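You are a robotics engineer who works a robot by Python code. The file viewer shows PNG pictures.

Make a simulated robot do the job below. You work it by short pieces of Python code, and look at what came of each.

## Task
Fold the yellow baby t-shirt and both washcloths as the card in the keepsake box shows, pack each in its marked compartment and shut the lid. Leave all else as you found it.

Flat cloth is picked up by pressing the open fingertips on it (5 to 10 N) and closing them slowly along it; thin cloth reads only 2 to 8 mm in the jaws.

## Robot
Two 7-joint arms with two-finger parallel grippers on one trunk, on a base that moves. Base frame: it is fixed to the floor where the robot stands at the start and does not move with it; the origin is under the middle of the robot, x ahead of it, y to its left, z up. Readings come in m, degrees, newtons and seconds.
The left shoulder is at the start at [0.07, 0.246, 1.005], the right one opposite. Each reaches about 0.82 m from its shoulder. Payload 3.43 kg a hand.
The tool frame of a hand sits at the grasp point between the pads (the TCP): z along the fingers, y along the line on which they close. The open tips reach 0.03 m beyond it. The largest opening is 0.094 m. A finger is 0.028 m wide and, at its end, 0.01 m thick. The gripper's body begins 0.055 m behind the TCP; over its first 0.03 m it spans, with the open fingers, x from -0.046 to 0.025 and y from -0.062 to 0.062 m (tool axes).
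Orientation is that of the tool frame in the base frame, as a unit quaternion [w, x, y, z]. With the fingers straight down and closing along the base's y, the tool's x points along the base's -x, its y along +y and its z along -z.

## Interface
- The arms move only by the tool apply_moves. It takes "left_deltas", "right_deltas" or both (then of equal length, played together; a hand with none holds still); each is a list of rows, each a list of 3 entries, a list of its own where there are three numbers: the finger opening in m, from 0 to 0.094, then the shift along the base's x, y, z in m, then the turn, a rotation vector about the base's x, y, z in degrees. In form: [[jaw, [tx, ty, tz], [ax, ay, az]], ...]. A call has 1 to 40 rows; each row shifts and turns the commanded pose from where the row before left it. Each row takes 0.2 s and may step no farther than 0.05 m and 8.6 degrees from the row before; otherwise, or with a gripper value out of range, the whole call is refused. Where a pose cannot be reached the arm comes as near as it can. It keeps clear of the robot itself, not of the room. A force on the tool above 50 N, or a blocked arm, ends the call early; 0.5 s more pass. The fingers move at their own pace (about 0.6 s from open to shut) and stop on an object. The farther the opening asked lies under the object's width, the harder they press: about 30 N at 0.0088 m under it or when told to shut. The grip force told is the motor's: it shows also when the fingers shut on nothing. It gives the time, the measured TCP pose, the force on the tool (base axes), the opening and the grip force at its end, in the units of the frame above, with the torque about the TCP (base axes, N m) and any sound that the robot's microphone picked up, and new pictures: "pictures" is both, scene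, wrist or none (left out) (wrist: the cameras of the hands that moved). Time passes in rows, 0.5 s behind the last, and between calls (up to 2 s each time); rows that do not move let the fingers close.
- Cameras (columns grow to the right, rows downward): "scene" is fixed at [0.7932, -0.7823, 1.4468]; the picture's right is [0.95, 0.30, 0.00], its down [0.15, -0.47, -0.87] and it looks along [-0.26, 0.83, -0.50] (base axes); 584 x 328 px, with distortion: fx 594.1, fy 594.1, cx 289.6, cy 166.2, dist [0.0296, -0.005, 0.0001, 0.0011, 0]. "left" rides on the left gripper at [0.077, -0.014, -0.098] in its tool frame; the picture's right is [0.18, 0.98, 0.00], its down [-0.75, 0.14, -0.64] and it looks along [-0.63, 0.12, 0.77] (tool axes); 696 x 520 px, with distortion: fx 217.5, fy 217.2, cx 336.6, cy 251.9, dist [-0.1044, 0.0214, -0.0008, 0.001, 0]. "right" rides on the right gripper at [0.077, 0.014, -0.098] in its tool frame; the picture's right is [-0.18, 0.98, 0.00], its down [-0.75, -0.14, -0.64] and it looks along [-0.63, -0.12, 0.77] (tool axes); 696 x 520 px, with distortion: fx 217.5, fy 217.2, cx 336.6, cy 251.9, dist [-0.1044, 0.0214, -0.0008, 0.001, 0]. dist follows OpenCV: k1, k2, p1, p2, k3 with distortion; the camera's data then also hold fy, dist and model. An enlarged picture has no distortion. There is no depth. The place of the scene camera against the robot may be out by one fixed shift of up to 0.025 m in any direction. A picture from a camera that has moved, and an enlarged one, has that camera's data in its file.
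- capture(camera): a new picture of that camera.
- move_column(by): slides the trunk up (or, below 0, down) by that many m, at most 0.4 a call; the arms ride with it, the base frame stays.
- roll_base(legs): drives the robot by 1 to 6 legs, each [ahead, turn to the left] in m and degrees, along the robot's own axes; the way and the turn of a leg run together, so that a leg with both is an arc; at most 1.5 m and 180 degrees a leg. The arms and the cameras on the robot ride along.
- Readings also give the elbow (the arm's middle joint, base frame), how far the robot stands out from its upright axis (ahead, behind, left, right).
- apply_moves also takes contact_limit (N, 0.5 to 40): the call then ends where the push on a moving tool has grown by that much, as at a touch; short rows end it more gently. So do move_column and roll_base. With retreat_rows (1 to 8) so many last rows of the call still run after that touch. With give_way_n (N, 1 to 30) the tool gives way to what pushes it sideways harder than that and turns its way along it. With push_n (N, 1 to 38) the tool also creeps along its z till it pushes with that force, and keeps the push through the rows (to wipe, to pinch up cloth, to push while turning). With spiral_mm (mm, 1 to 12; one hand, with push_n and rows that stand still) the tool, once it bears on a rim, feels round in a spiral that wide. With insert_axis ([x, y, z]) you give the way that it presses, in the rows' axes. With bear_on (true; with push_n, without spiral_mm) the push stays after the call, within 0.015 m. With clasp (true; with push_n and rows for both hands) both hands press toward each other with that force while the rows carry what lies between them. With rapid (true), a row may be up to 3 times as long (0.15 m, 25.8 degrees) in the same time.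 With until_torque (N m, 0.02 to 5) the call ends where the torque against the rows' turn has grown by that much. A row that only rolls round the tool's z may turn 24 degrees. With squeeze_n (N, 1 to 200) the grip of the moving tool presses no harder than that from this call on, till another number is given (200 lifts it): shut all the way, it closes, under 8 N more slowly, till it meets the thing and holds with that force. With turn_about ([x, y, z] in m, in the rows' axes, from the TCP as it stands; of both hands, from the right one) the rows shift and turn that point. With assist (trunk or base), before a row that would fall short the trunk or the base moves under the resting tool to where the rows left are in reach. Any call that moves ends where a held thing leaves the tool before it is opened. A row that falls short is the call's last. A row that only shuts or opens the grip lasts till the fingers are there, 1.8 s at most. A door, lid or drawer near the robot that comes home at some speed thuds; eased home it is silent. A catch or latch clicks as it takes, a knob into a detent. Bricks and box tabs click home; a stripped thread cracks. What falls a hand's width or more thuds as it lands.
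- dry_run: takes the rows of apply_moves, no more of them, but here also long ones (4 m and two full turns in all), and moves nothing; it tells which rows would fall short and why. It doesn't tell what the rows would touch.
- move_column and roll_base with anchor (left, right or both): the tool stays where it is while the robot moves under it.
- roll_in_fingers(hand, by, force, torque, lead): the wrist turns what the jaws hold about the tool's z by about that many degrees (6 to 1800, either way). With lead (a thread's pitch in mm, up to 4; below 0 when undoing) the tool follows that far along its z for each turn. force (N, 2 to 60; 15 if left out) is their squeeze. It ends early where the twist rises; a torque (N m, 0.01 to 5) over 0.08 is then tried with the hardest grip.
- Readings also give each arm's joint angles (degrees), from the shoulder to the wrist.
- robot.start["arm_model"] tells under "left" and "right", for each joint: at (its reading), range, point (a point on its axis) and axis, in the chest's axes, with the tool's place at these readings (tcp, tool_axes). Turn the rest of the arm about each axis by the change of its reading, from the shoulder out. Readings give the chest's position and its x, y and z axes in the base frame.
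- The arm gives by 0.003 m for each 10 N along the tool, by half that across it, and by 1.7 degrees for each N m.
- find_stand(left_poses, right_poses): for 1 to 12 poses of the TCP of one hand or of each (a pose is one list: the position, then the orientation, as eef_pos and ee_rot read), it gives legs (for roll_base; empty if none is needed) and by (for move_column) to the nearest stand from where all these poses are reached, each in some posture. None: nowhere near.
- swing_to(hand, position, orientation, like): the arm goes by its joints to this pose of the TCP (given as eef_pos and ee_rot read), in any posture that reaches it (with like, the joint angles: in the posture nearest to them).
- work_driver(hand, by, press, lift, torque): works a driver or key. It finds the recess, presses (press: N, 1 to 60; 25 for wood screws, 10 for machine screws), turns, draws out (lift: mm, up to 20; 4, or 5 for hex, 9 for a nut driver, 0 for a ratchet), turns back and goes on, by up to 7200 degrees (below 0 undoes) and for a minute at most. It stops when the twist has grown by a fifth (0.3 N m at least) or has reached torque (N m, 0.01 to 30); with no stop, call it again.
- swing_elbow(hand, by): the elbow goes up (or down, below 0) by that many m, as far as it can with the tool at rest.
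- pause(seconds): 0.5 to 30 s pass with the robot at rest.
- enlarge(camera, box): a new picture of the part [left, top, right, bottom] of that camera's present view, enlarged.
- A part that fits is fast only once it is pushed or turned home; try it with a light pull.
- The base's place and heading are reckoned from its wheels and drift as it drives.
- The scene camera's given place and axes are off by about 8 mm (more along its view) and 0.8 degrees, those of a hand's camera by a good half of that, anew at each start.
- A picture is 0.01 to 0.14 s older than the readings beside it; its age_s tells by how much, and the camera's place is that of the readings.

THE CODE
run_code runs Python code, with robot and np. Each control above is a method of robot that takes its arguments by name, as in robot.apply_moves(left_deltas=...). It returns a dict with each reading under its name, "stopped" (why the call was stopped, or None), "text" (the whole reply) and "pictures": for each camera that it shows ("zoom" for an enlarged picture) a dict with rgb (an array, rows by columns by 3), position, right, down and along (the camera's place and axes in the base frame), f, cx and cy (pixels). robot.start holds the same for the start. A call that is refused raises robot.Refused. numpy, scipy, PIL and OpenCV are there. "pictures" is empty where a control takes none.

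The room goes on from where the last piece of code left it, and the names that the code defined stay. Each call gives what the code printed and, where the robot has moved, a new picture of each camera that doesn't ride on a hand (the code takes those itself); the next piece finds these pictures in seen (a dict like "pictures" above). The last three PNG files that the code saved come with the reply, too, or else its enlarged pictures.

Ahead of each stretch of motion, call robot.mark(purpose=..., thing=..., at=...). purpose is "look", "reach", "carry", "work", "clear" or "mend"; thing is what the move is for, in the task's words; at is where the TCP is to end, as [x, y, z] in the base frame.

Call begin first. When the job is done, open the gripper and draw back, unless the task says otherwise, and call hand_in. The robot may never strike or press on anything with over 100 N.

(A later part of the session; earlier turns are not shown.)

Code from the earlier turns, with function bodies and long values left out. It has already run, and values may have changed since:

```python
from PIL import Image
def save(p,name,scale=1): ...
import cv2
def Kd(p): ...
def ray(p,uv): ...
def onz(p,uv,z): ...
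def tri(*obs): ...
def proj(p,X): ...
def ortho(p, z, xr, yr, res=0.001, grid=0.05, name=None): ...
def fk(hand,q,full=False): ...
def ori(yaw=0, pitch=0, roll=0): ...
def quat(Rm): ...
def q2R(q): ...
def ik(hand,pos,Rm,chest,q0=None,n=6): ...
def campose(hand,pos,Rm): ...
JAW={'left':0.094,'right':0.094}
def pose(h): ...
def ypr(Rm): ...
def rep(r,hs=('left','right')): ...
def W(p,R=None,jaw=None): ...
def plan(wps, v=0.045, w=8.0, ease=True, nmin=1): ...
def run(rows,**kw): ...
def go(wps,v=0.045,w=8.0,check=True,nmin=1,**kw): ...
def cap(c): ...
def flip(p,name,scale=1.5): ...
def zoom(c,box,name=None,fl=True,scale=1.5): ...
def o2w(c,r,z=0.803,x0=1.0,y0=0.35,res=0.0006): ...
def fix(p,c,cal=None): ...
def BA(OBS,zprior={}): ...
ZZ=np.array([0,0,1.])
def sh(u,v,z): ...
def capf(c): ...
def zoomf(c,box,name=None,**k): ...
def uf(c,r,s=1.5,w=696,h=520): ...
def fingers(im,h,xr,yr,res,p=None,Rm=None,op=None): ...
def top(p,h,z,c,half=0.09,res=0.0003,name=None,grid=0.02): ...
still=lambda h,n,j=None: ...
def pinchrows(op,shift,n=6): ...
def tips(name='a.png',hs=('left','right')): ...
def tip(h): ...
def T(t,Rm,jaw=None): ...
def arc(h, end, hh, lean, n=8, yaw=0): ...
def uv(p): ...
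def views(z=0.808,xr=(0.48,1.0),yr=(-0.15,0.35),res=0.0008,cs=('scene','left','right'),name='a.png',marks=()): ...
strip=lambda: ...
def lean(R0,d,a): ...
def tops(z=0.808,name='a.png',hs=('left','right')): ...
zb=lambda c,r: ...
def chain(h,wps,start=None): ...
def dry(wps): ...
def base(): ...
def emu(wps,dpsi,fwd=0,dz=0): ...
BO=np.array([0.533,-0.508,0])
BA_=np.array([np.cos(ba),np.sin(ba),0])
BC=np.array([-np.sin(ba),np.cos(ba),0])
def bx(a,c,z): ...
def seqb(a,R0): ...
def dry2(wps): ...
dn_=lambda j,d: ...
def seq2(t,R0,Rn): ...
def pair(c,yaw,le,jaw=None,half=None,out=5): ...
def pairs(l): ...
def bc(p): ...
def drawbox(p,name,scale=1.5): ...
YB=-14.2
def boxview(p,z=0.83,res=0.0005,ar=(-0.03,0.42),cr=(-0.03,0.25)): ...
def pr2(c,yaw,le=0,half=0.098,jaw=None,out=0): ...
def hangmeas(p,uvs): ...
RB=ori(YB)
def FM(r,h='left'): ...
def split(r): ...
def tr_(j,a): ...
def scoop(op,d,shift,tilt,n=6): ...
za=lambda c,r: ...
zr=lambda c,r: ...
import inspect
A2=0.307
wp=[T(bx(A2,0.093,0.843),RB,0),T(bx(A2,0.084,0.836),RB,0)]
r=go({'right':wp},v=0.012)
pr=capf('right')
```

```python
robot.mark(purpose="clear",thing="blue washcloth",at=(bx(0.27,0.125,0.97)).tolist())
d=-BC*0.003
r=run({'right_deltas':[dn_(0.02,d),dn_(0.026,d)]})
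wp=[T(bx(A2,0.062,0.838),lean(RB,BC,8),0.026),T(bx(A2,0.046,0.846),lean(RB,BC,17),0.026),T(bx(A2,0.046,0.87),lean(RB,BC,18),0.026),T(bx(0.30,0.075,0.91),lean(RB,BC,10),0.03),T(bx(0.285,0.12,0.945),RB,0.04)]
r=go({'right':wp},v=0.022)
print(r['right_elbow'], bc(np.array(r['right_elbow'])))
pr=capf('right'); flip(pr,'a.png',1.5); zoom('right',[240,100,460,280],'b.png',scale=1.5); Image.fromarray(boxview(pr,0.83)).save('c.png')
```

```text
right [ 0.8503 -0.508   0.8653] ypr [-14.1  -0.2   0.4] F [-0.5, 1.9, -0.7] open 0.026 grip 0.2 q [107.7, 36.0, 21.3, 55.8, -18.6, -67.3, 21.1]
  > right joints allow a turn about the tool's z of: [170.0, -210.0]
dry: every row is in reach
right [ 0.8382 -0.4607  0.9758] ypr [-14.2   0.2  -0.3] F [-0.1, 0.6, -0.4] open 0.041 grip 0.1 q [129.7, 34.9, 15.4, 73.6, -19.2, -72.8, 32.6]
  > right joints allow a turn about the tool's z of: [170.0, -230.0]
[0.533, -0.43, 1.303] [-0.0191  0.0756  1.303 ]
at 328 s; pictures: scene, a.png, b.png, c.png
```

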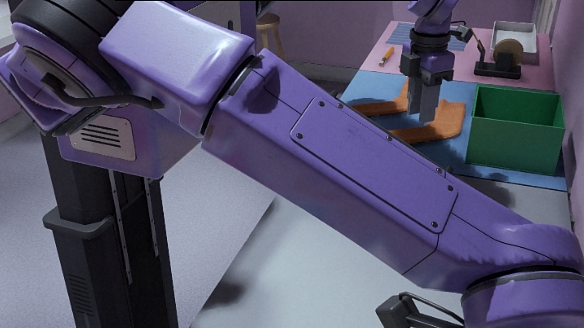

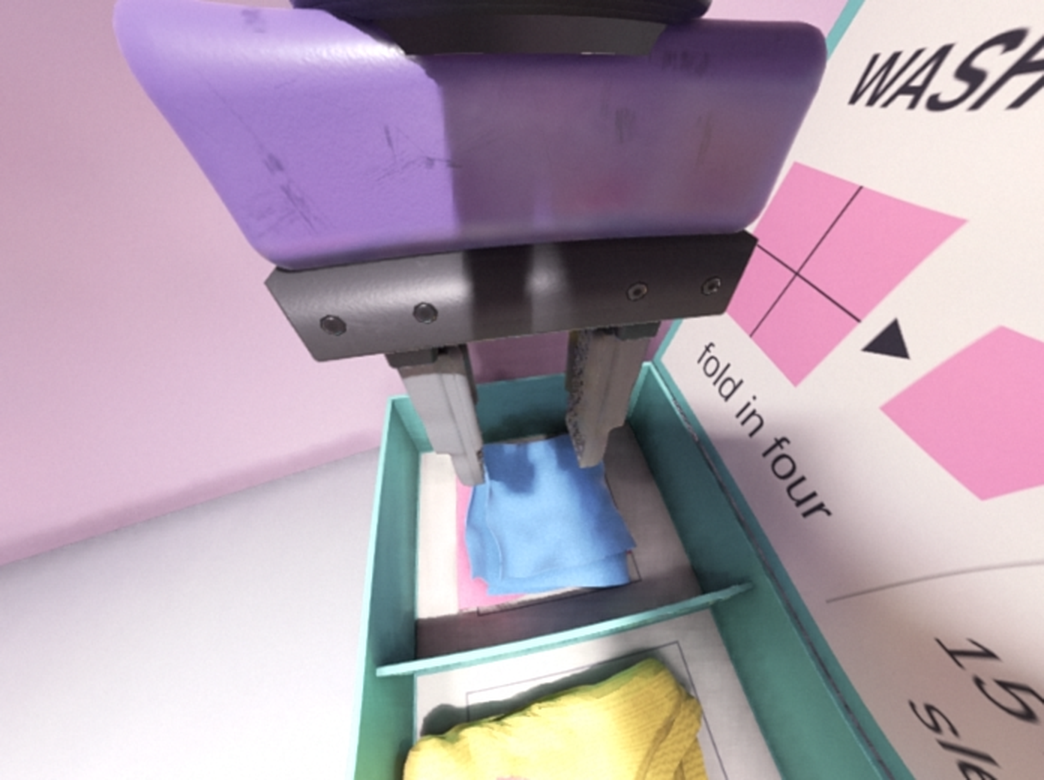

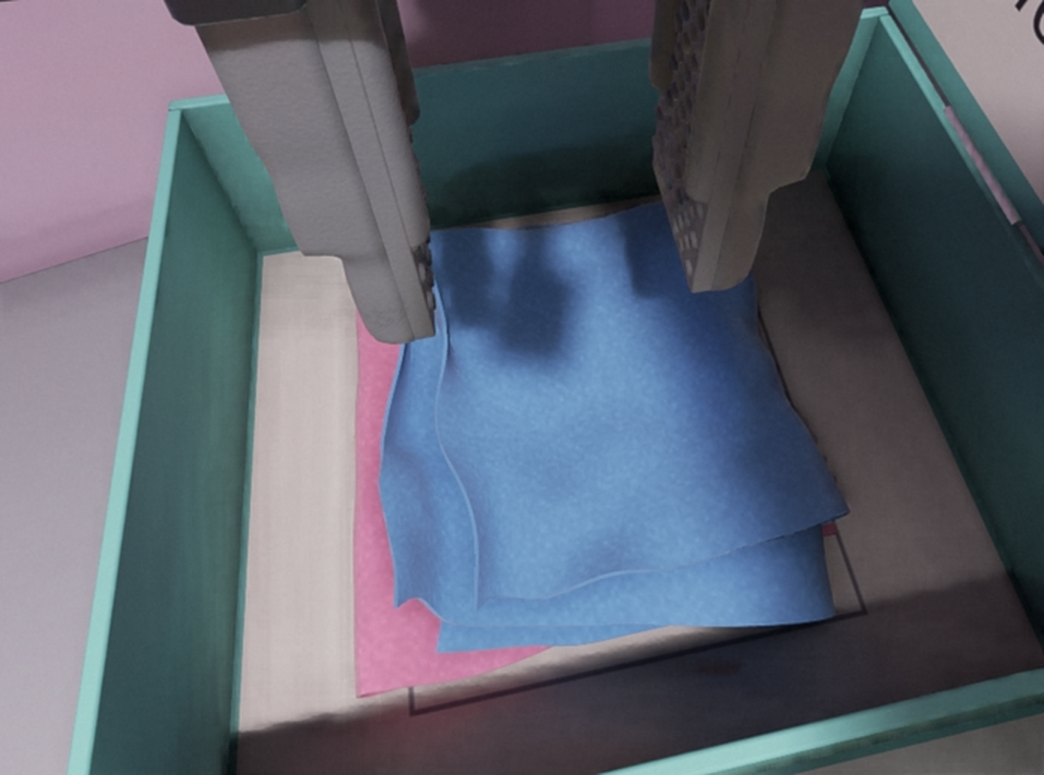

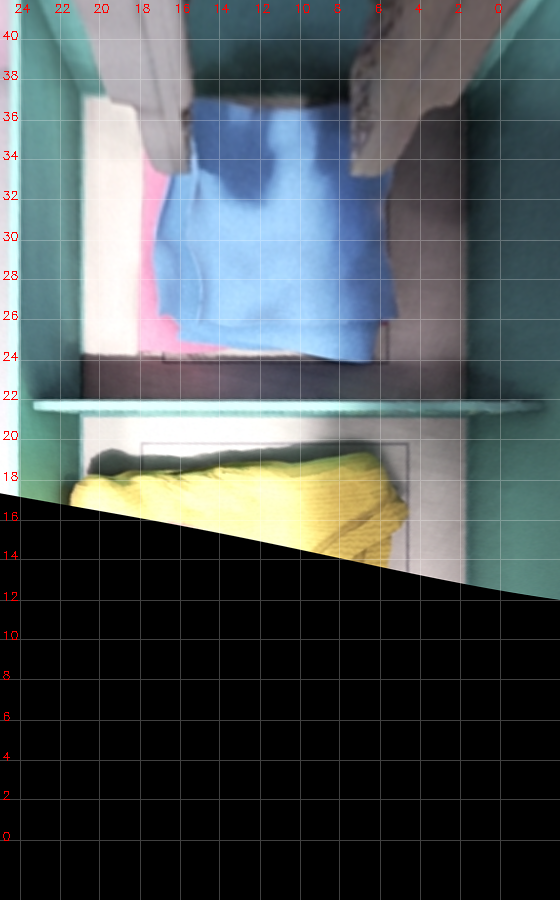

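```python
P0=capf('right')
HZ=0.887; AT=0.193
def fork(phi,psi,rho,jaw,pitch=0,al=None):
    Rm=lean(ori(YB,pitch),BC,90-psi)
    return T(bx(AT if al is None else al,rho*np.cos(np.radians(phi)),HZ+rho*np.sin(np.radians(phi))),Rm,jaw)
for pitch in (0,15,30):
    print('pitch',pitch, ori(YB,pitch)[:,2])
    wp=[T(bx(0.2,0.13,1.04),ori(YB,pitch/2),0.05),T(bx(0.19,0.08,1.14),ori(YB,pitch),0.05),fork(100,90,0.27,0.05,pitch),fork(100,90,0.228,0.05,pitch)]+[fork(p,40+p*0.5,0.228,0.025,pitch) for p in (85,70,55,40,25,10,0)]
    dry2({'right':wp})
print(robot.start['arm_model']['right'])
```

```text
pitch 0 [ 0.  0. -1.]
    every row is in reach
pitch 15 [ 0.2509 -0.0635 -0.9659]
    every row is in reach
pitch 30 [ 0.4847 -0.1227 -0.866 ]
    right hand would fall short: row 7, 8, 9, 10, 11 (row 7: the arm would meet the robot's body; short by 0.042 m and 5.0 degrees
{'at': [152.45, 32.76, 65.54, 113.3, -5.91, -103.89, 99.35], 'range': [[-66.0, 170.0], [-23.0, 147.0], [-147.0, 147.0], [2.0, 144.0], [-164.0, 164.0], [-164.0, 164.0], [-172.0, 172.0]], 'point': [[0.0699, -0.177, 0.0001], [0.0699, -0.2462, 0.0001], [0.1036, -0.2932, 0.0649], [0.2001, -0.3802, 0.2233], [0.2597, -0.2878, 0.239], [0.349, -0.0792, 0.2231], [0.3491, -0.0792, 0.1681]], 'axis': [[0.0, -1.0, 0.0], [0.8866, 0.0, -0.4625], [0.3889, -0.541, 0.7457], [-0.7034, 0.3483, 0.6196], [0.3926, 0.9171, -0.0698], [0.8551, 0.1414, -0.4989], [0.0016, -0.0002, -1.0]], 'slides': [False, False, False, False, False, False, False], 'tcp': [0.3493, -0.0793, 0.0331], 'tool_axes': [[-1.0, -0.001, -0.0016], [-0.001, 1.0, -0.0002], [0.0016, -0.0002, -1.0]]}
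at 328 s; pictures: scene
```

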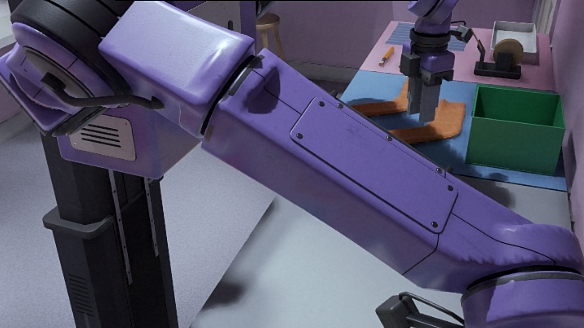

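```python
robot.mark(purpose="reach",thing="lid",at=fork(100,90,0.228,0.05)[0].tolist())
r=go({'right':[T(bx(0.24,0.115,0.99),ori(YB,0),0.05),T(bx(0.175,0.10,1.05),ori(YB,0),0.05)]},v=0.04)
print(r['right_elbow'], bc(np.array(r['right_elbow'])))
P1=capf('right'); flip(P1,'a.png',1.5); zoom('right',[210,0,470,260],'b.png',scale=1.5); Image.fromarray(boxview(P1,0.83)).save('c.png')
```

```text
dry: every row is in reach
right [ 0.728  -0.4548  1.0792] ypr [-14.2  -0.1   0.1] F [0.4, 1.2, -0.8] open 0.049 grip 0.1 q [165.6, 43.0, 1.7, 100.7, -22.0, -81.9, 41.7]
  > right joints allow a turn about the tool's z of: [190.0, -240.0]
[0.407, -0.456, 1.3689] [-0.1349  0.0195  1.3689]
at 330 s; pictures: scene, a.png, b.png, c.png
```

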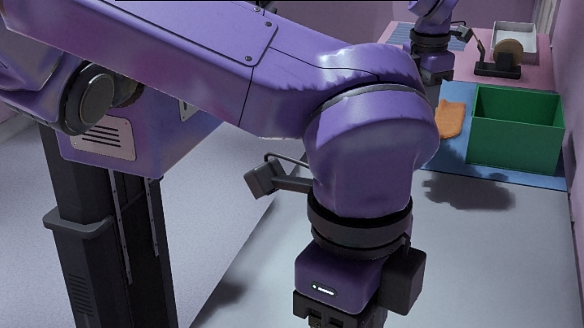

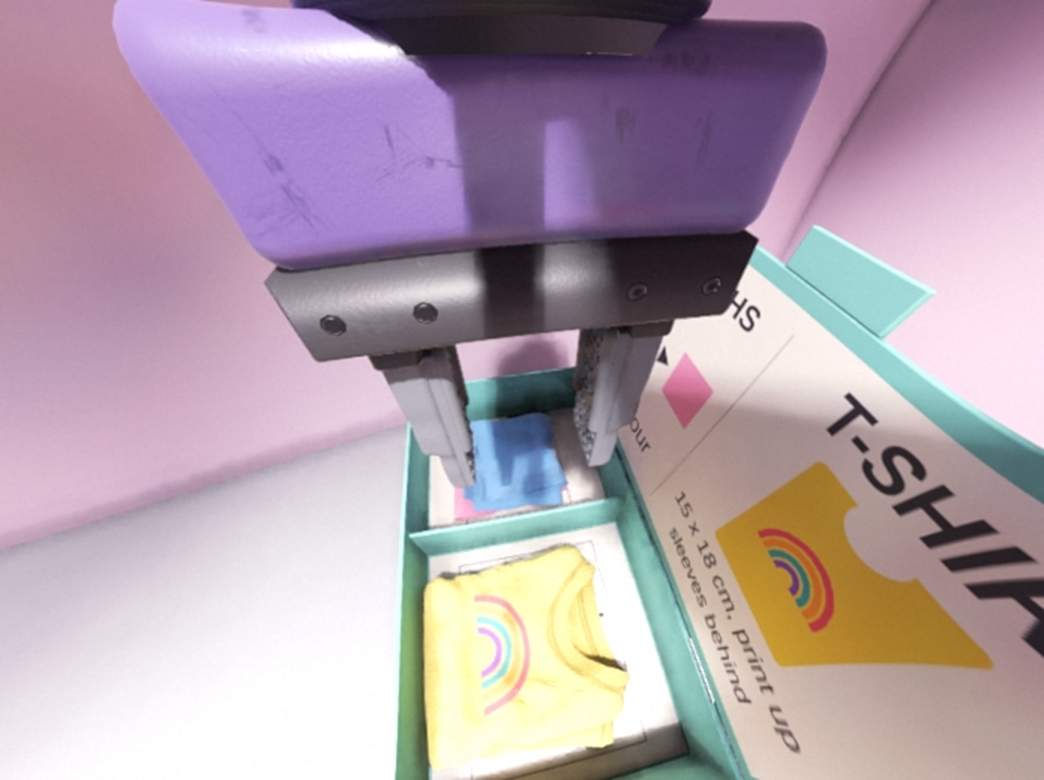

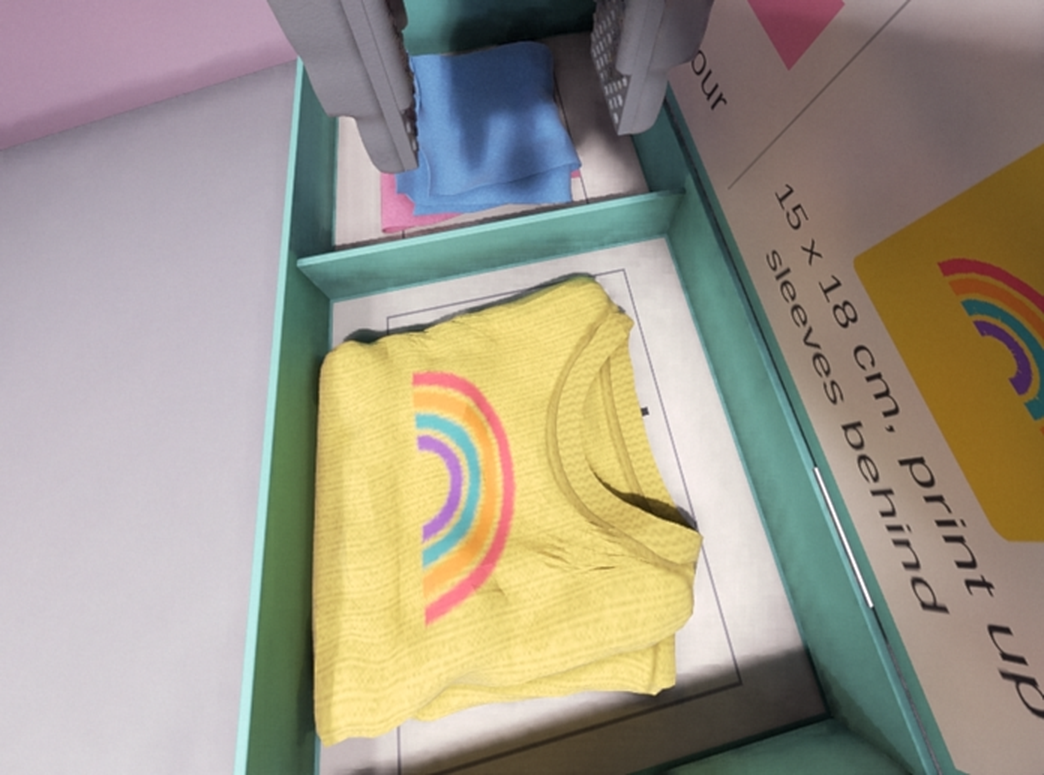

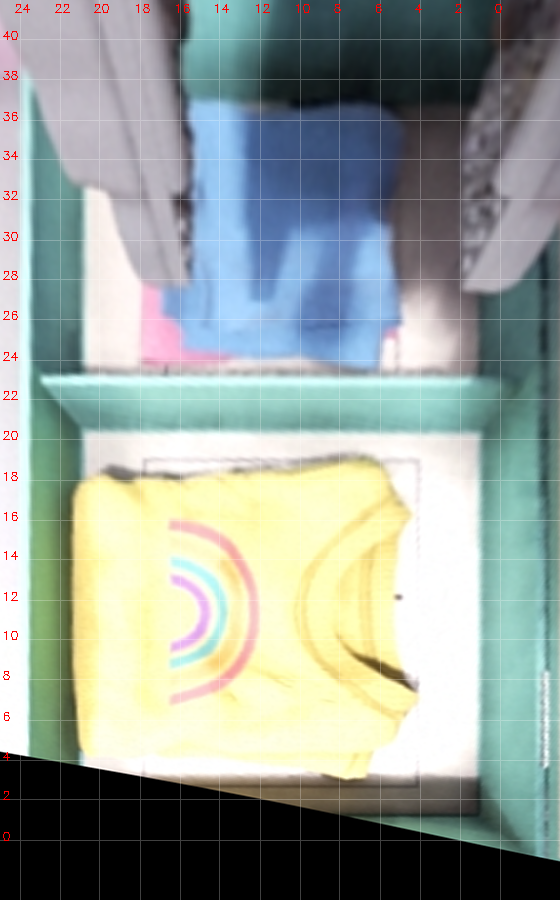

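```python
def lidview(p,phi=100,res=0.0005,ar=(-0.02,0.40),rr=(-0.01,0.27),off=0):
    a=np.arange(ar[1],ar[0],-res); c=np.arange(rr[1],rr[0],-res); A,C=np.meshgrid(a,c)
    e=BC*np.cos(np.radians(phi))+ZZ*np.sin(np.radians(phi))
    P=BO+A.reshape(-1,1)*BA_+C.reshape(-1,1)*e+HZ*ZZ+off*BC
    u=proj(p,P).astype(np.float32).reshape(A.shape+(2,)); im=cv2.remap(np.ascontiguousarray(p['rgb']),u[...,0],u[...,1],cv2.INTER_CUBIC); ov=im.copy()
    for g in np.arange(0,0.41,0.02):
        cv2.line(ov,(0,int((rr[1]-g)/res)),(im.shape[1],int((rr[1]-g)/res)),(0,0,0),1); cv2.line(ov,(int((ar[1]-g)/res),0),(int((ar[1]-g)/res),im.shape[0]),(0,0,0),1)
    im=cv2.addWeighted(ov,0.2,im,0.8,0)
    for g in np.arange(0,0.41,0.02):
        cv2.putText(im,'%d'%round(g*100),(2,int((rr[1]-g)/res)),0,0.4,(255,0,0),1); cv2.putText(im,'%d'%round(g*100),(int((ar[1]-g)/res)-6,12),0,0.4,(255,0,0),1)
    return im
Image.fromarray(np.hstack([lidview(P1),lidview(P0)])).save('a.png')
Z1=zoomf('right',[50,280,200,390],'b.png',scale=1.5); print(Z1['rgb'].shape)
```

```text
(517, 696, 3)
at 330 s; pictures: a.png, b.png
```

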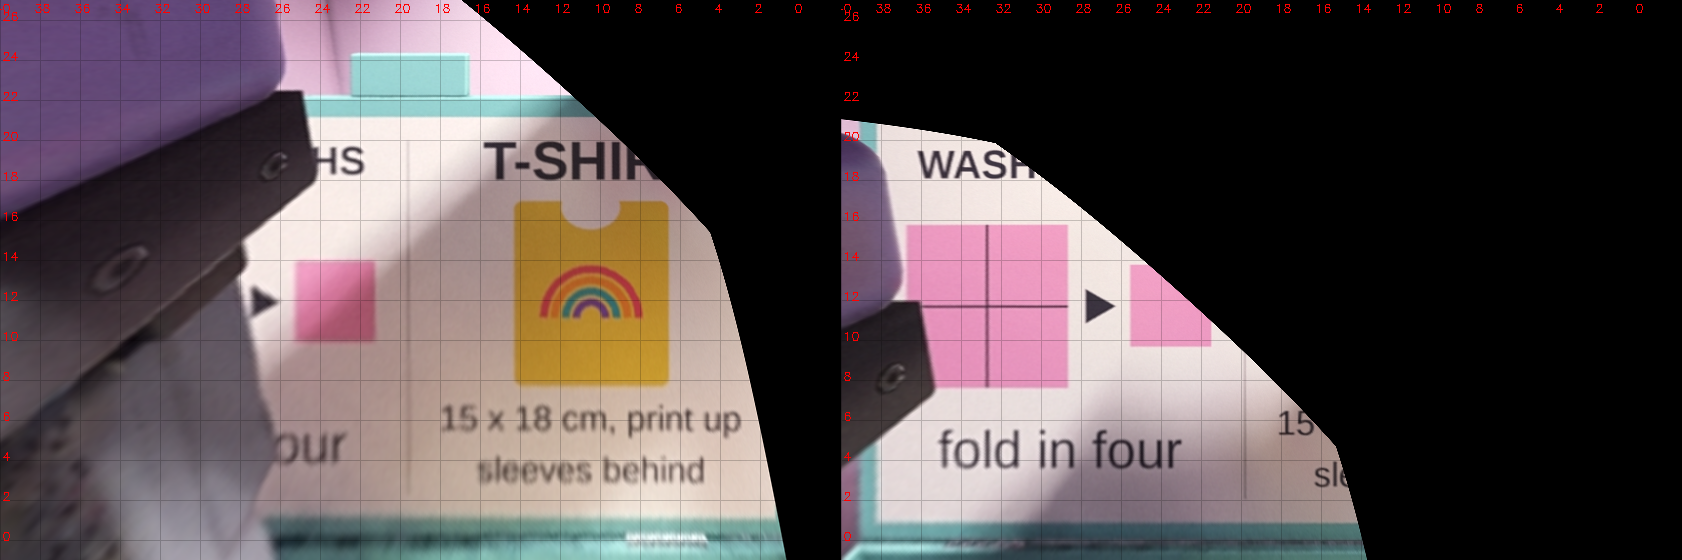

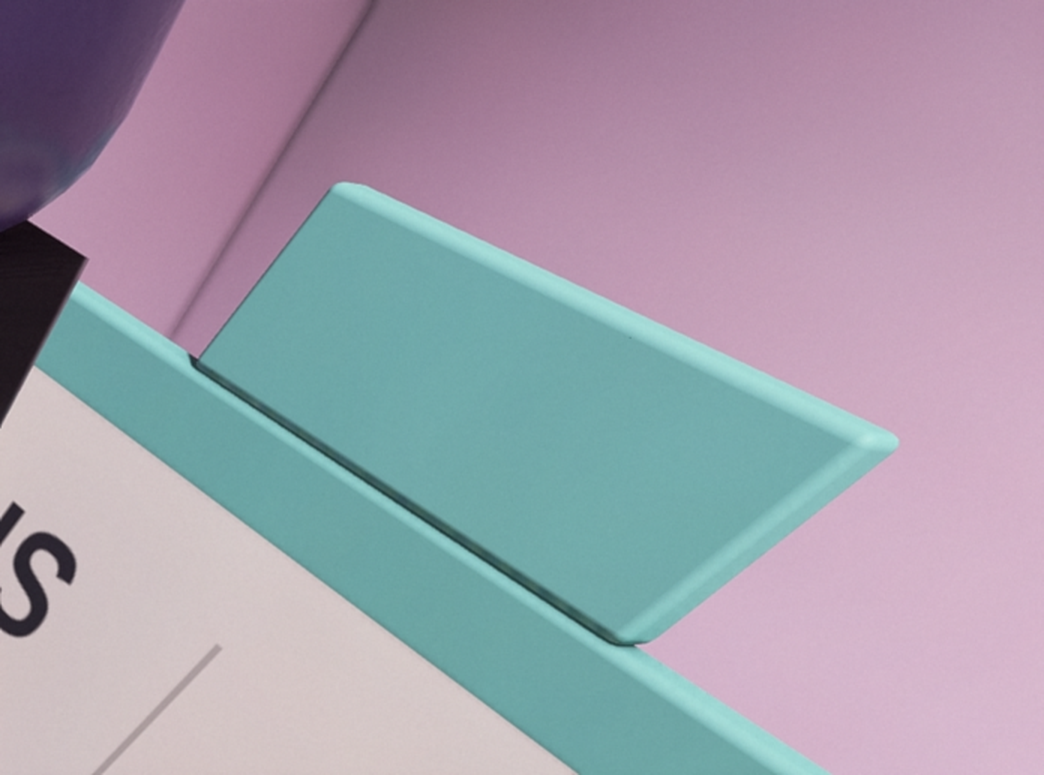

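```python
AT=0.195
def fk(phi,psi,g=None,dn=0,de=0):
    f,s=np.radians(phi),np.radians(psi); th=s-f
    e=np.array([np.cos(f),np.sin(f)]); n=np.array([-np.sin(f),np.cos(f)]); m=np.array([-np.sin(s),np.cos(s)])
    g0=(0.016*abs(np.tan(th))+0.010)/np.cos(th)
    L=(0.227+de)*e+(-0.016*max(np.tan(th),0)-0.003+dn)*n; C=L+g0/2*m
    return T(bx(AT,C[0],HZ+C[1]),lean(RB,BC,90-psi),round(float(max(g0,0.0135) if g is None else g),4))
SEQ=[(100,90),(92,87),(82,81),(70,72),(58,63),(46,55),(34,48),(22,43),(12,40),(5,38),(0,37)]
for p in SEQ: w=fk(*p); print(p,bc(w[0]+0.03*w[1][:,2]).round(4),w[2])
wp=[T(bx(0.185,0.07,1.12),RB,0.05),T(bx(AT,0.03,1.155),RB,0.05),T(bx(AT,-0.02,1.16),RB,0.05),T(bx(AT,-0.04,1.142),RB,0.05)]
dry2({'right':wp+[fk(*p) for p in SEQ]})
r=go({'right':wp},v=0.035)
print(r['right_elbow'], bc(np.array(r['right_elbow'])))
P2=capf('right'); flip(P2,'a.png',1.5); Z2=zoomf('right',[250,100,440,270],'b.png',scale=1.5)
```

```text
(100, 90) [ 0.195  -0.043   1.1111] 0.0135
(92, 87) [ 0.195  -0.0106  1.1143] 0.0135
(82, 81) [0.195  0.0295 1.1122] 0.0135
(70, 72) [0.195  0.076  1.1007] 0.0135
(58, 63) [0.195  0.1189 1.0798] 0.0135
(46, 55) [0.195  0.1565 1.0501] 0.0135
(34, 48) [0.195  0.1867 1.013 ] 0.0144
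(22, 43) [0.195  0.208  0.9699] 0.0173
(12, 40) [0.195  0.2177 0.931 ] 0.021
(5, 38) [0.195  0.2198 0.903 ] 0.0243
(0, 37) [0.195  0.2187 0.883 ] 0.0276
    every row is in reach
dry: every row is in reach
right [ 0.7119 -0.5943  1.1726] ypr [-14.2  -0.2   0.1] F [0.0, 1.4, -0.9] open 0.049 grip 0.1 q [166.2, 47.0, -0.8, 72.8, -11.1, -106.4, 29.8]
  > right joints allow a turn about the tool's z of: [180.0, -240.0]
[0.4, -0.471, 1.356] [-0.138   0.0032  1.356 ]
at 332 s; pictures: scene, a.png, b.png
```

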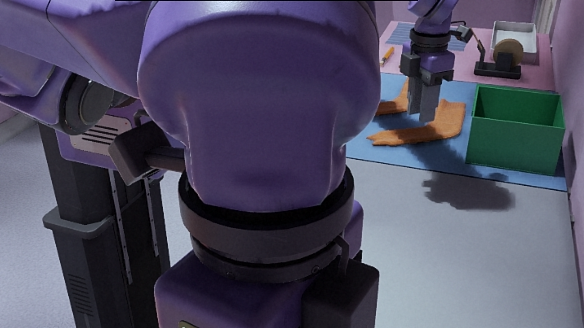

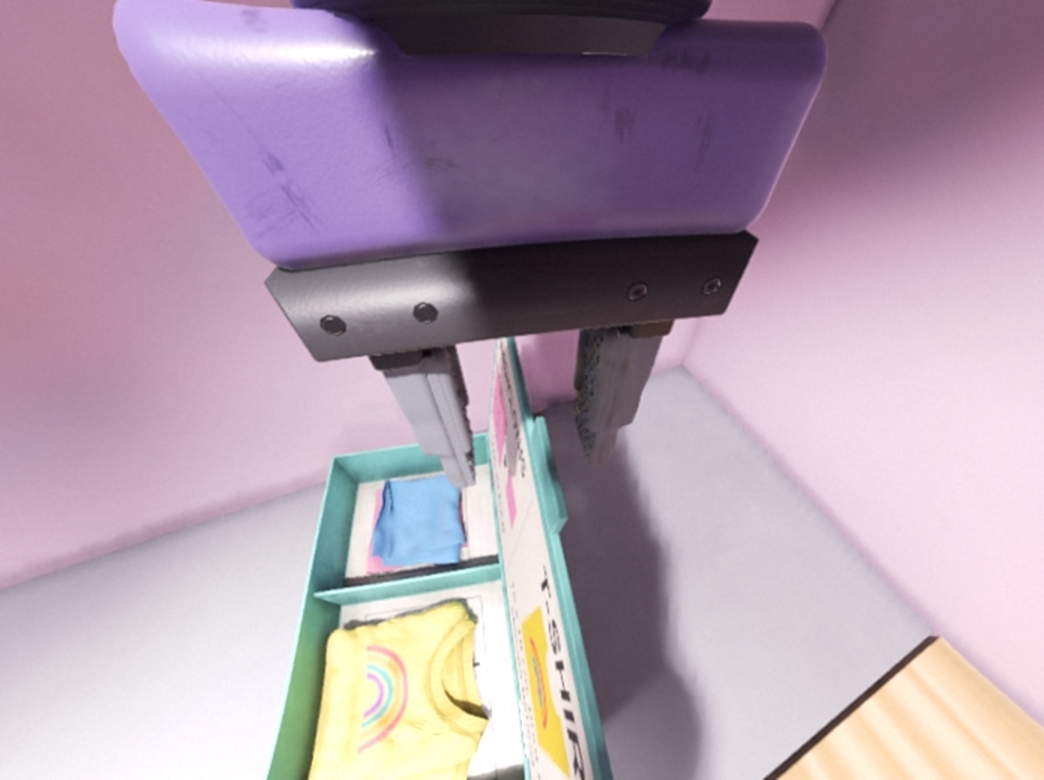

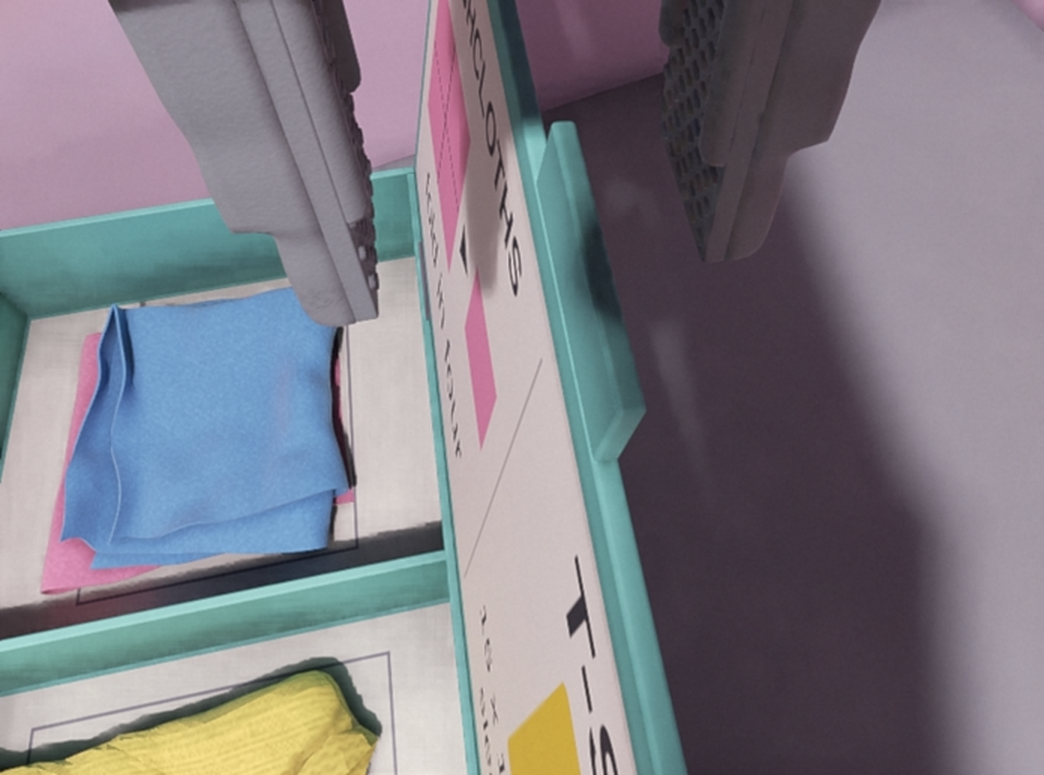

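```python
print(bc(tip('right')), JAW)
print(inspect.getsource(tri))
def ufz(p,c,r): 
    h,w=p['rgb'].shape[:2]; return uf(c,r,1.5,w,h)
prs={'top far':((337,186),(556,124)),'top near':((872,438),(626,408)),'base near':((622,640),(597,458)),'base far':((200,358),(538,182))}
for k,(a,b) in prs.items():
    try:
        X=tri([Z1,Z2],[ufz(Z1,*a),ufz(Z2,*b)])
    except Exception as e:
        X=tri(Z1,ufz(Z1,*a),Z2,ufz(Z2,*b))
    X0=X[0] if isinstance(X,tuple) else X
    q=bc(np.array(X0)); print(k,q.round(4),'rho',np.hypot(q[1],q[2]-HZ).round(4),'phi',np.degrees(np.arctan2(q[2]-HZ,q[1])).round(1), X[1] if isinstance(X,tuple) else '')
```

```text
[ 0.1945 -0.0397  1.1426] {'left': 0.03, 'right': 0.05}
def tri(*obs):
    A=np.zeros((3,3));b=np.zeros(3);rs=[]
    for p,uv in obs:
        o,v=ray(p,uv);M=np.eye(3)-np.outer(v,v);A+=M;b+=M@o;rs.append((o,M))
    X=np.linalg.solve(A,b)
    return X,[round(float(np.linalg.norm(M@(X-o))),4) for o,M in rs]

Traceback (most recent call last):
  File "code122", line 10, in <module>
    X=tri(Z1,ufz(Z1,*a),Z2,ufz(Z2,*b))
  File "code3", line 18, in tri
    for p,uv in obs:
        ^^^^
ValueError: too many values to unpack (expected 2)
at 332 s; pictures: none, as the robot has not moved
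```

```python
for k,(a,b) in prs.items():
    X,e=tri((Z1,ufz(Z1,*a)),(Z2,ufz(Z2,*b)))
    q=bc(X); print(k,q.round(4),'rho',np.hypot(q[1],q[2]-HZ).round(4),'phi',np.degrees(np.arctan2(q[2]-HZ,q[1])).round(1),e)
# rim corners: far-front and far-hinge, from three full pictures
for k,pts in {'far front':((P0,(388,398)),(P2,(333,459))),'divider front':((P0,(379,668)),(P1,(411,534)),(P2,(315,594)))}.items():
    X,e=tri(*[(p,uf(*u)) for p,u in pts]); print(k,bc(X).round(4),e)
drawbox(P2,'a.png')
```

```text
top far [ 0.2279 -0.0458  1.1249] rho 0.2423 phi 100.9 [0.0003, 0.0003]
top near [ 0.1697 -0.0462  1.1251] rho 0.2425 phi 101.0 [0.0005, 0.0005]
base near [ 0.1693 -0.0418  1.1046] rho 0.2216 phi 100.9 [0.0005, 0.0005]
base far [ 0.2279 -0.0417  1.1051] rho 0.2221 phi 100.8 [0.0004, 0.0004]
far front [0.3877 0.2174 0.8867] [0.0016, 0.0016]
divider front [0.217  0.2157 0.8688] [0.0009, 0.001, 0.0005]
at 332 s; pictures: a.png
```

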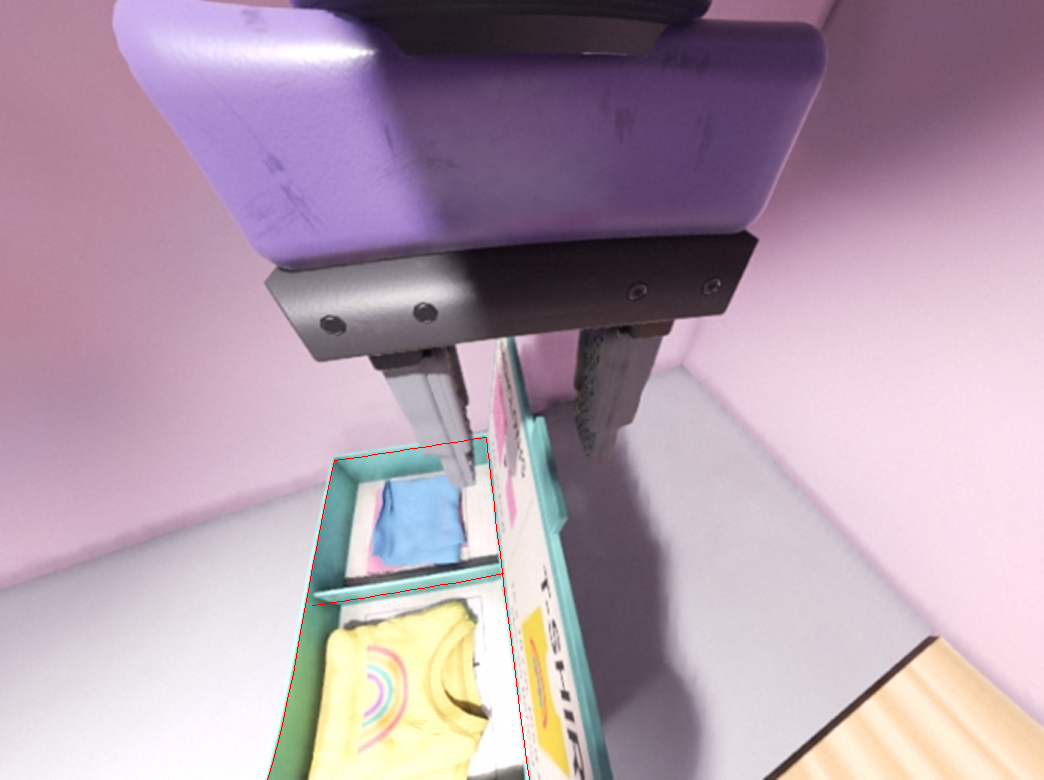

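```python
AT=0.1985
robot.mark(purpose="reach",thing="lid",at=fk(101,90)[0].tolist())
r=go({'right':[T(bx(AT,-0.045,1.126),RB,0.034),T(bx(AT,-0.0455,1.111),RB,0.016)]},v=0.016)
robot.mark(purpose="work",thing="lid",at=fk(0,37)[0].tolist())
r=go({'right':[fk(97,89),fk(92,87),fk(82,81),fk(70,72),fk(58,63)]},v=0.02,contact_limit=12)
print(r['right_elbow'], bc(np.array(r['right_elbow'])), bc(tip('right')))
P3=capf('right'); drawbox(P3,'a.png'); zoom('right',[250,100,440,270],'b.png',scale=1.5)
```

```text
dry: every row is in reach
right [ 0.7138 -0.6009  1.1415] ypr [-14.2   0.5  -0.2] F [0.2, 1.0, -0.5] open 0.016 grip 0.6 q [165.5, 49.1, -2.0, 75.3, -15.8, -100.5, 27.7]
  > right joints allow a turn about the tool's z of: [190.0, -230.0]
dry: every row is in reach
right [ 0.7581 -0.4277  1.1062] ypr [-14.1  -0.2 -26.9] F [0.8, 1.8, -1.1] open 0.0131 grip 0.0 q [156.2, 19.8, 6.9, 97.3, -24.8, -87.3, 54.9]
  > right joints allow a turn about the tool's z of: [150.0, -280.0]
[0.472, -0.3601, 1.409] [-0.0954  0.1284  1.409 ] [0.1985 0.1195 1.0795]
at 341 s; pictures: scene, a.png, b.png
```

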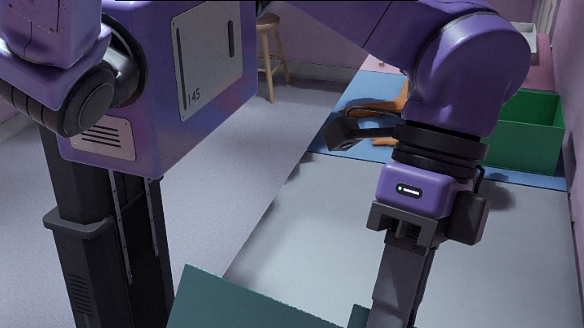

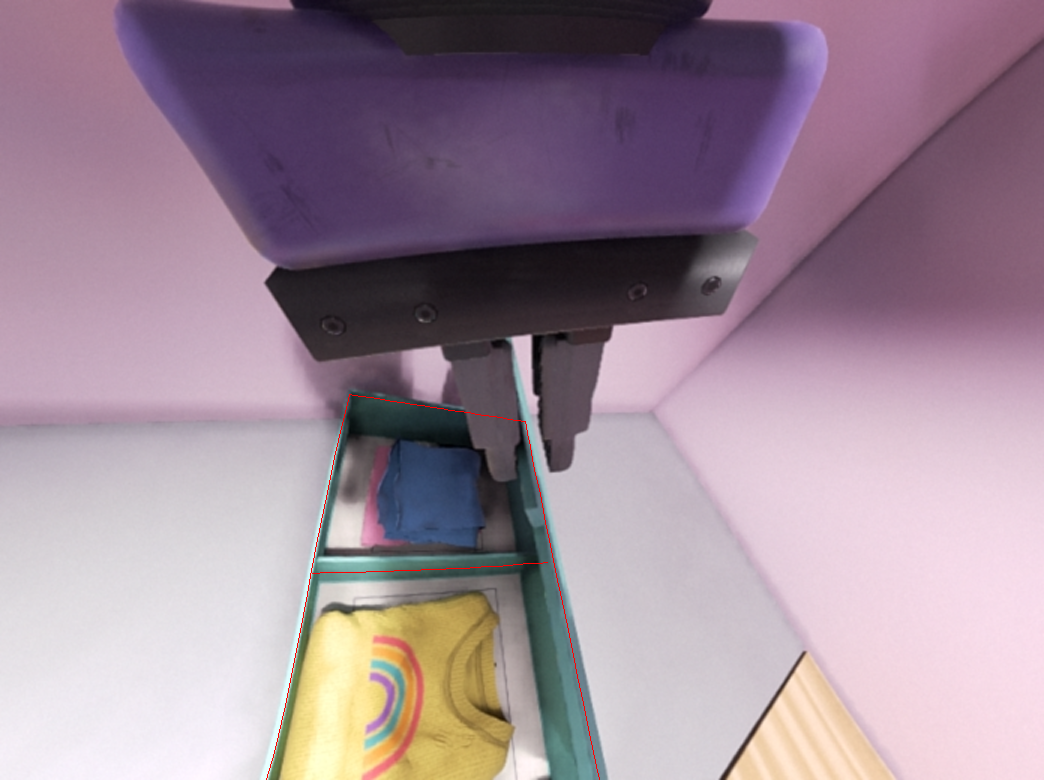

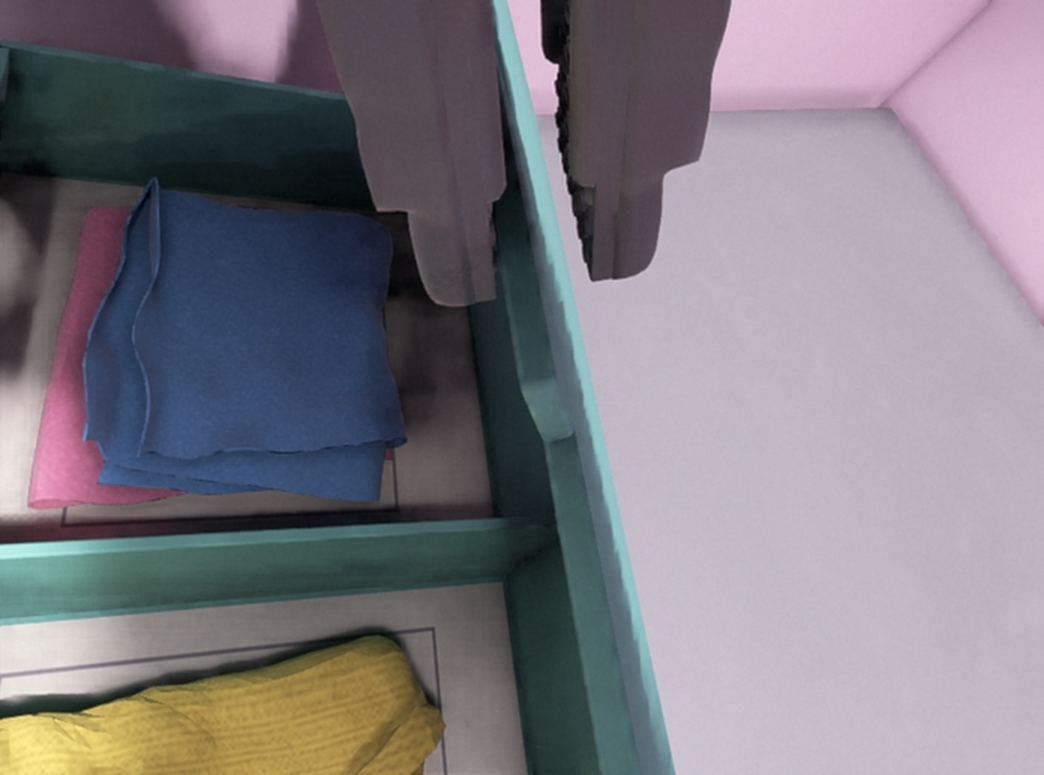

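```python
r=go({'right':[fk(46,55),fk(34,48),fk(22,43),fk(12,40)]},v=0.02)
print(r['right_elbow'], bc(tip('right')))
P4=capf('right'); drawbox(P4,'a.png'); zoom('right',[250,100,440,270],'b.png',scale=1.5)
```

```text
dry: every row is in reach
right [ 0.7848 -0.3239  0.9505] ypr [-14.6  -0.3 -49.9] F [2.9, 3.0, -0.9] open 0.0203 grip 0.6 q [126.4, -9.5, 9.1, 87.4, -24.6, -86.0, 78.3]
  > right joints allow a turn about the tool's z of: [40.0, -300.0]
[0.594, -0.223, 1.316] [0.1987 0.2173 0.9312]
at 344 s; pictures: scene, a.png, b.png
```

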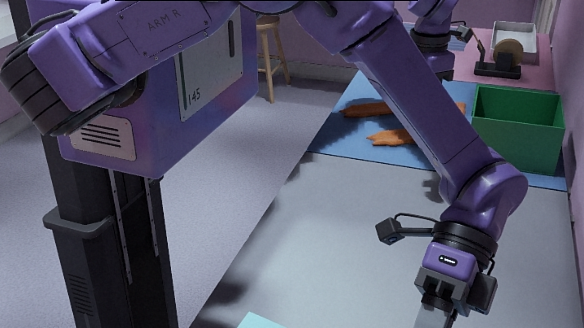

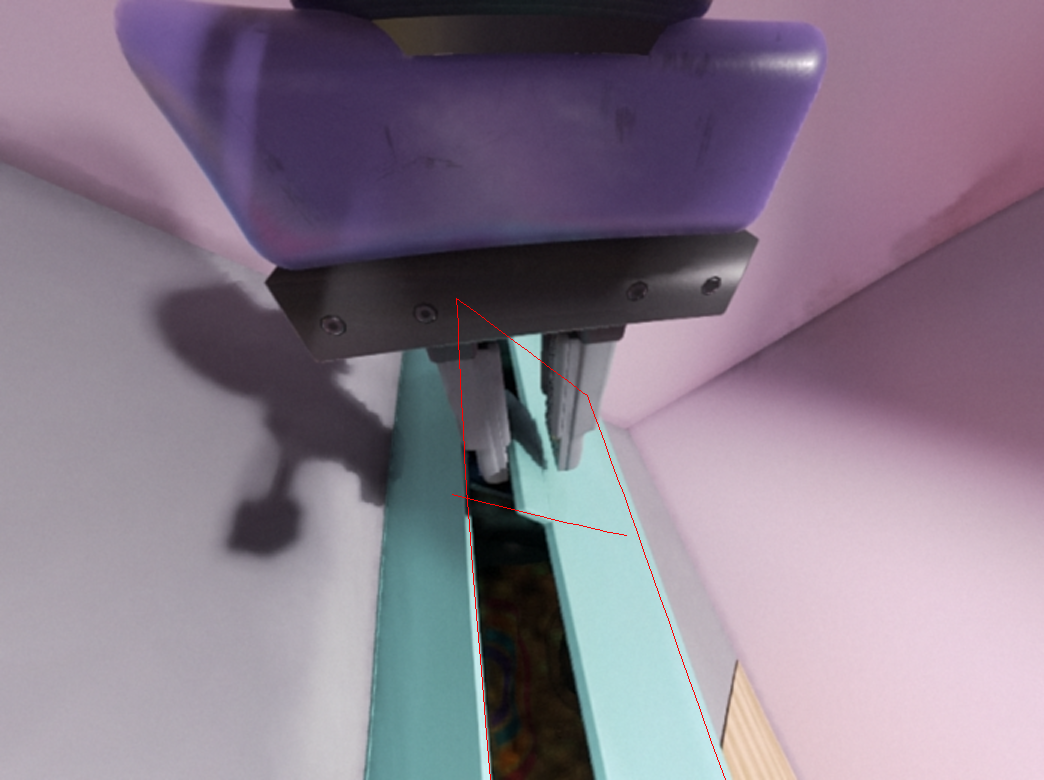

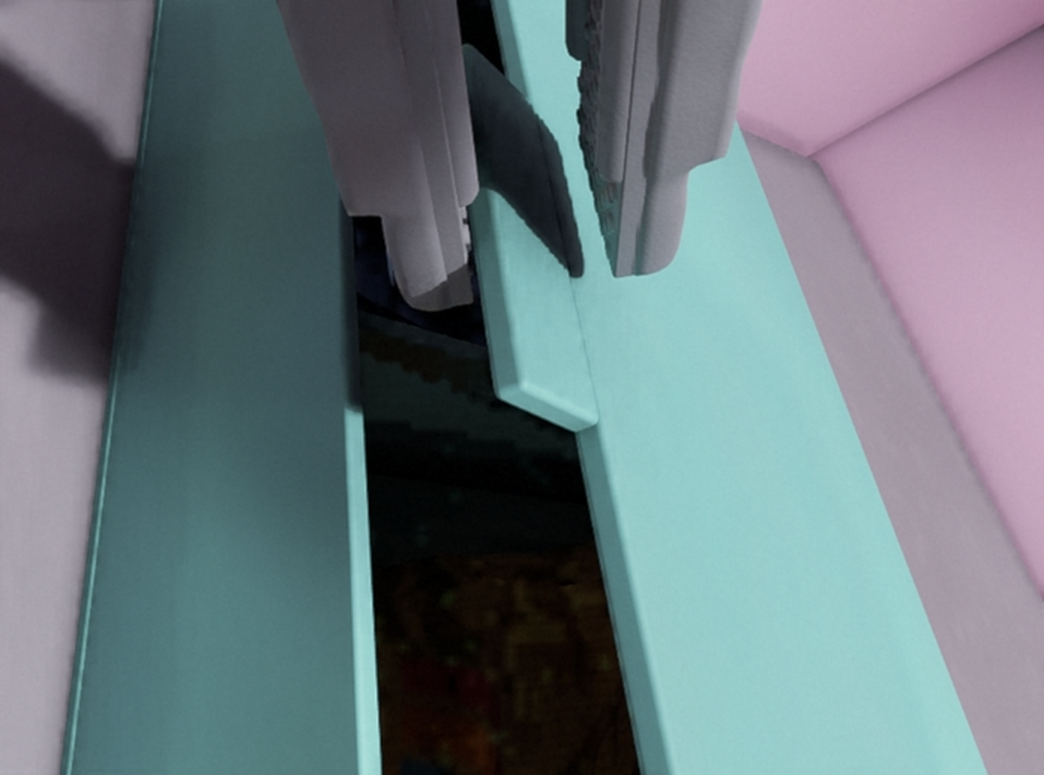

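```python
r=go({'right':[fk(5,38),fk(0,37),fk(0,37,dn=-0.004),fk(0,37,dn=-0.009)]},v=0.004,contact_limit=6)
print(r['text'][:900]); print(bc(tip('right')))
P5=capf('right'); drawbox(P5,'a.png'); zoom('right',[250,60,440,270],'b.png',scale=1.5)
```

```text
dry: every row is in reach
STOPPED stopped in row 16 (right hand): the force on the tool changed by as much as was asked; the commanded pose now lies on the row's line, as far along as the tool got
right [ 0.7845 -0.3218  0.8977] ypr [-14.2   0.3 -53. ] F [2.3, 2.6, -0.1] open 0.0267 grip 0.8 q [117.1, -12.6, 6.8, 82.4, -26.7, -84.7, 82.1]
  > right joints allow a turn about the tool's z of: [40.0, -300.0]
  > heard: click
  > stopped in row 16 (right hand): the force on the tool changed by as much as was asked; the commanded pose now lies on the row's line, as far along as the tool got
time: 347.9
left_eef_pos: [0.7199, 0.2498, 0.9804]
left_ee_rot: [0.001, 0.94, 0.342, -0.002]
left_wrist_force: [-0.5, -0.3, 0.3]
left_moment: [0.06, -0.06, -0.01]
left_opening: 0.0289
left_gripper_force: 0.1
left_joint angles: [139.4, 70.5, 36.9, 127.1, -53.7, -91.9, -59.2]
left_elbow: [0.503, 0.495, 1.241]
right_eef_pos: [0.7845, -0.3218, 0.8977]
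right_ee_rot: [-0.053, 0.112, 0.888, -0.443]
right_wrist_force: [2.3, 2.6, -0.1]
right_moment: [-0.37, 0.3, -0.19]
right_opening: 0.0267
right_gripper_force: 0.8
right_joint angles: [117.1, -12.6, 6.8, 82.4, -26.7, -84.7, 82.1]
right_elbow: [0.613, -0.21, 1.273]
right joints allow a turn about the tool's z of: [40.0, -300.0]
trunk travel left (down, up): [-0.751, 0.089]
robot x, y, heading: [0.2946, -0.0014, -5.1]
stands out: [0.6, 0.27, 0.59, 0.32]
chest position: [0.2956, -0.0009, 1.1704]
chest axes: [[0.996, -0.0893, 0.0002], [0.0893, 0.996,
[0.1982 0.2182 0.8796]
at 348 s; pictures: scene, a.png, b.png
```

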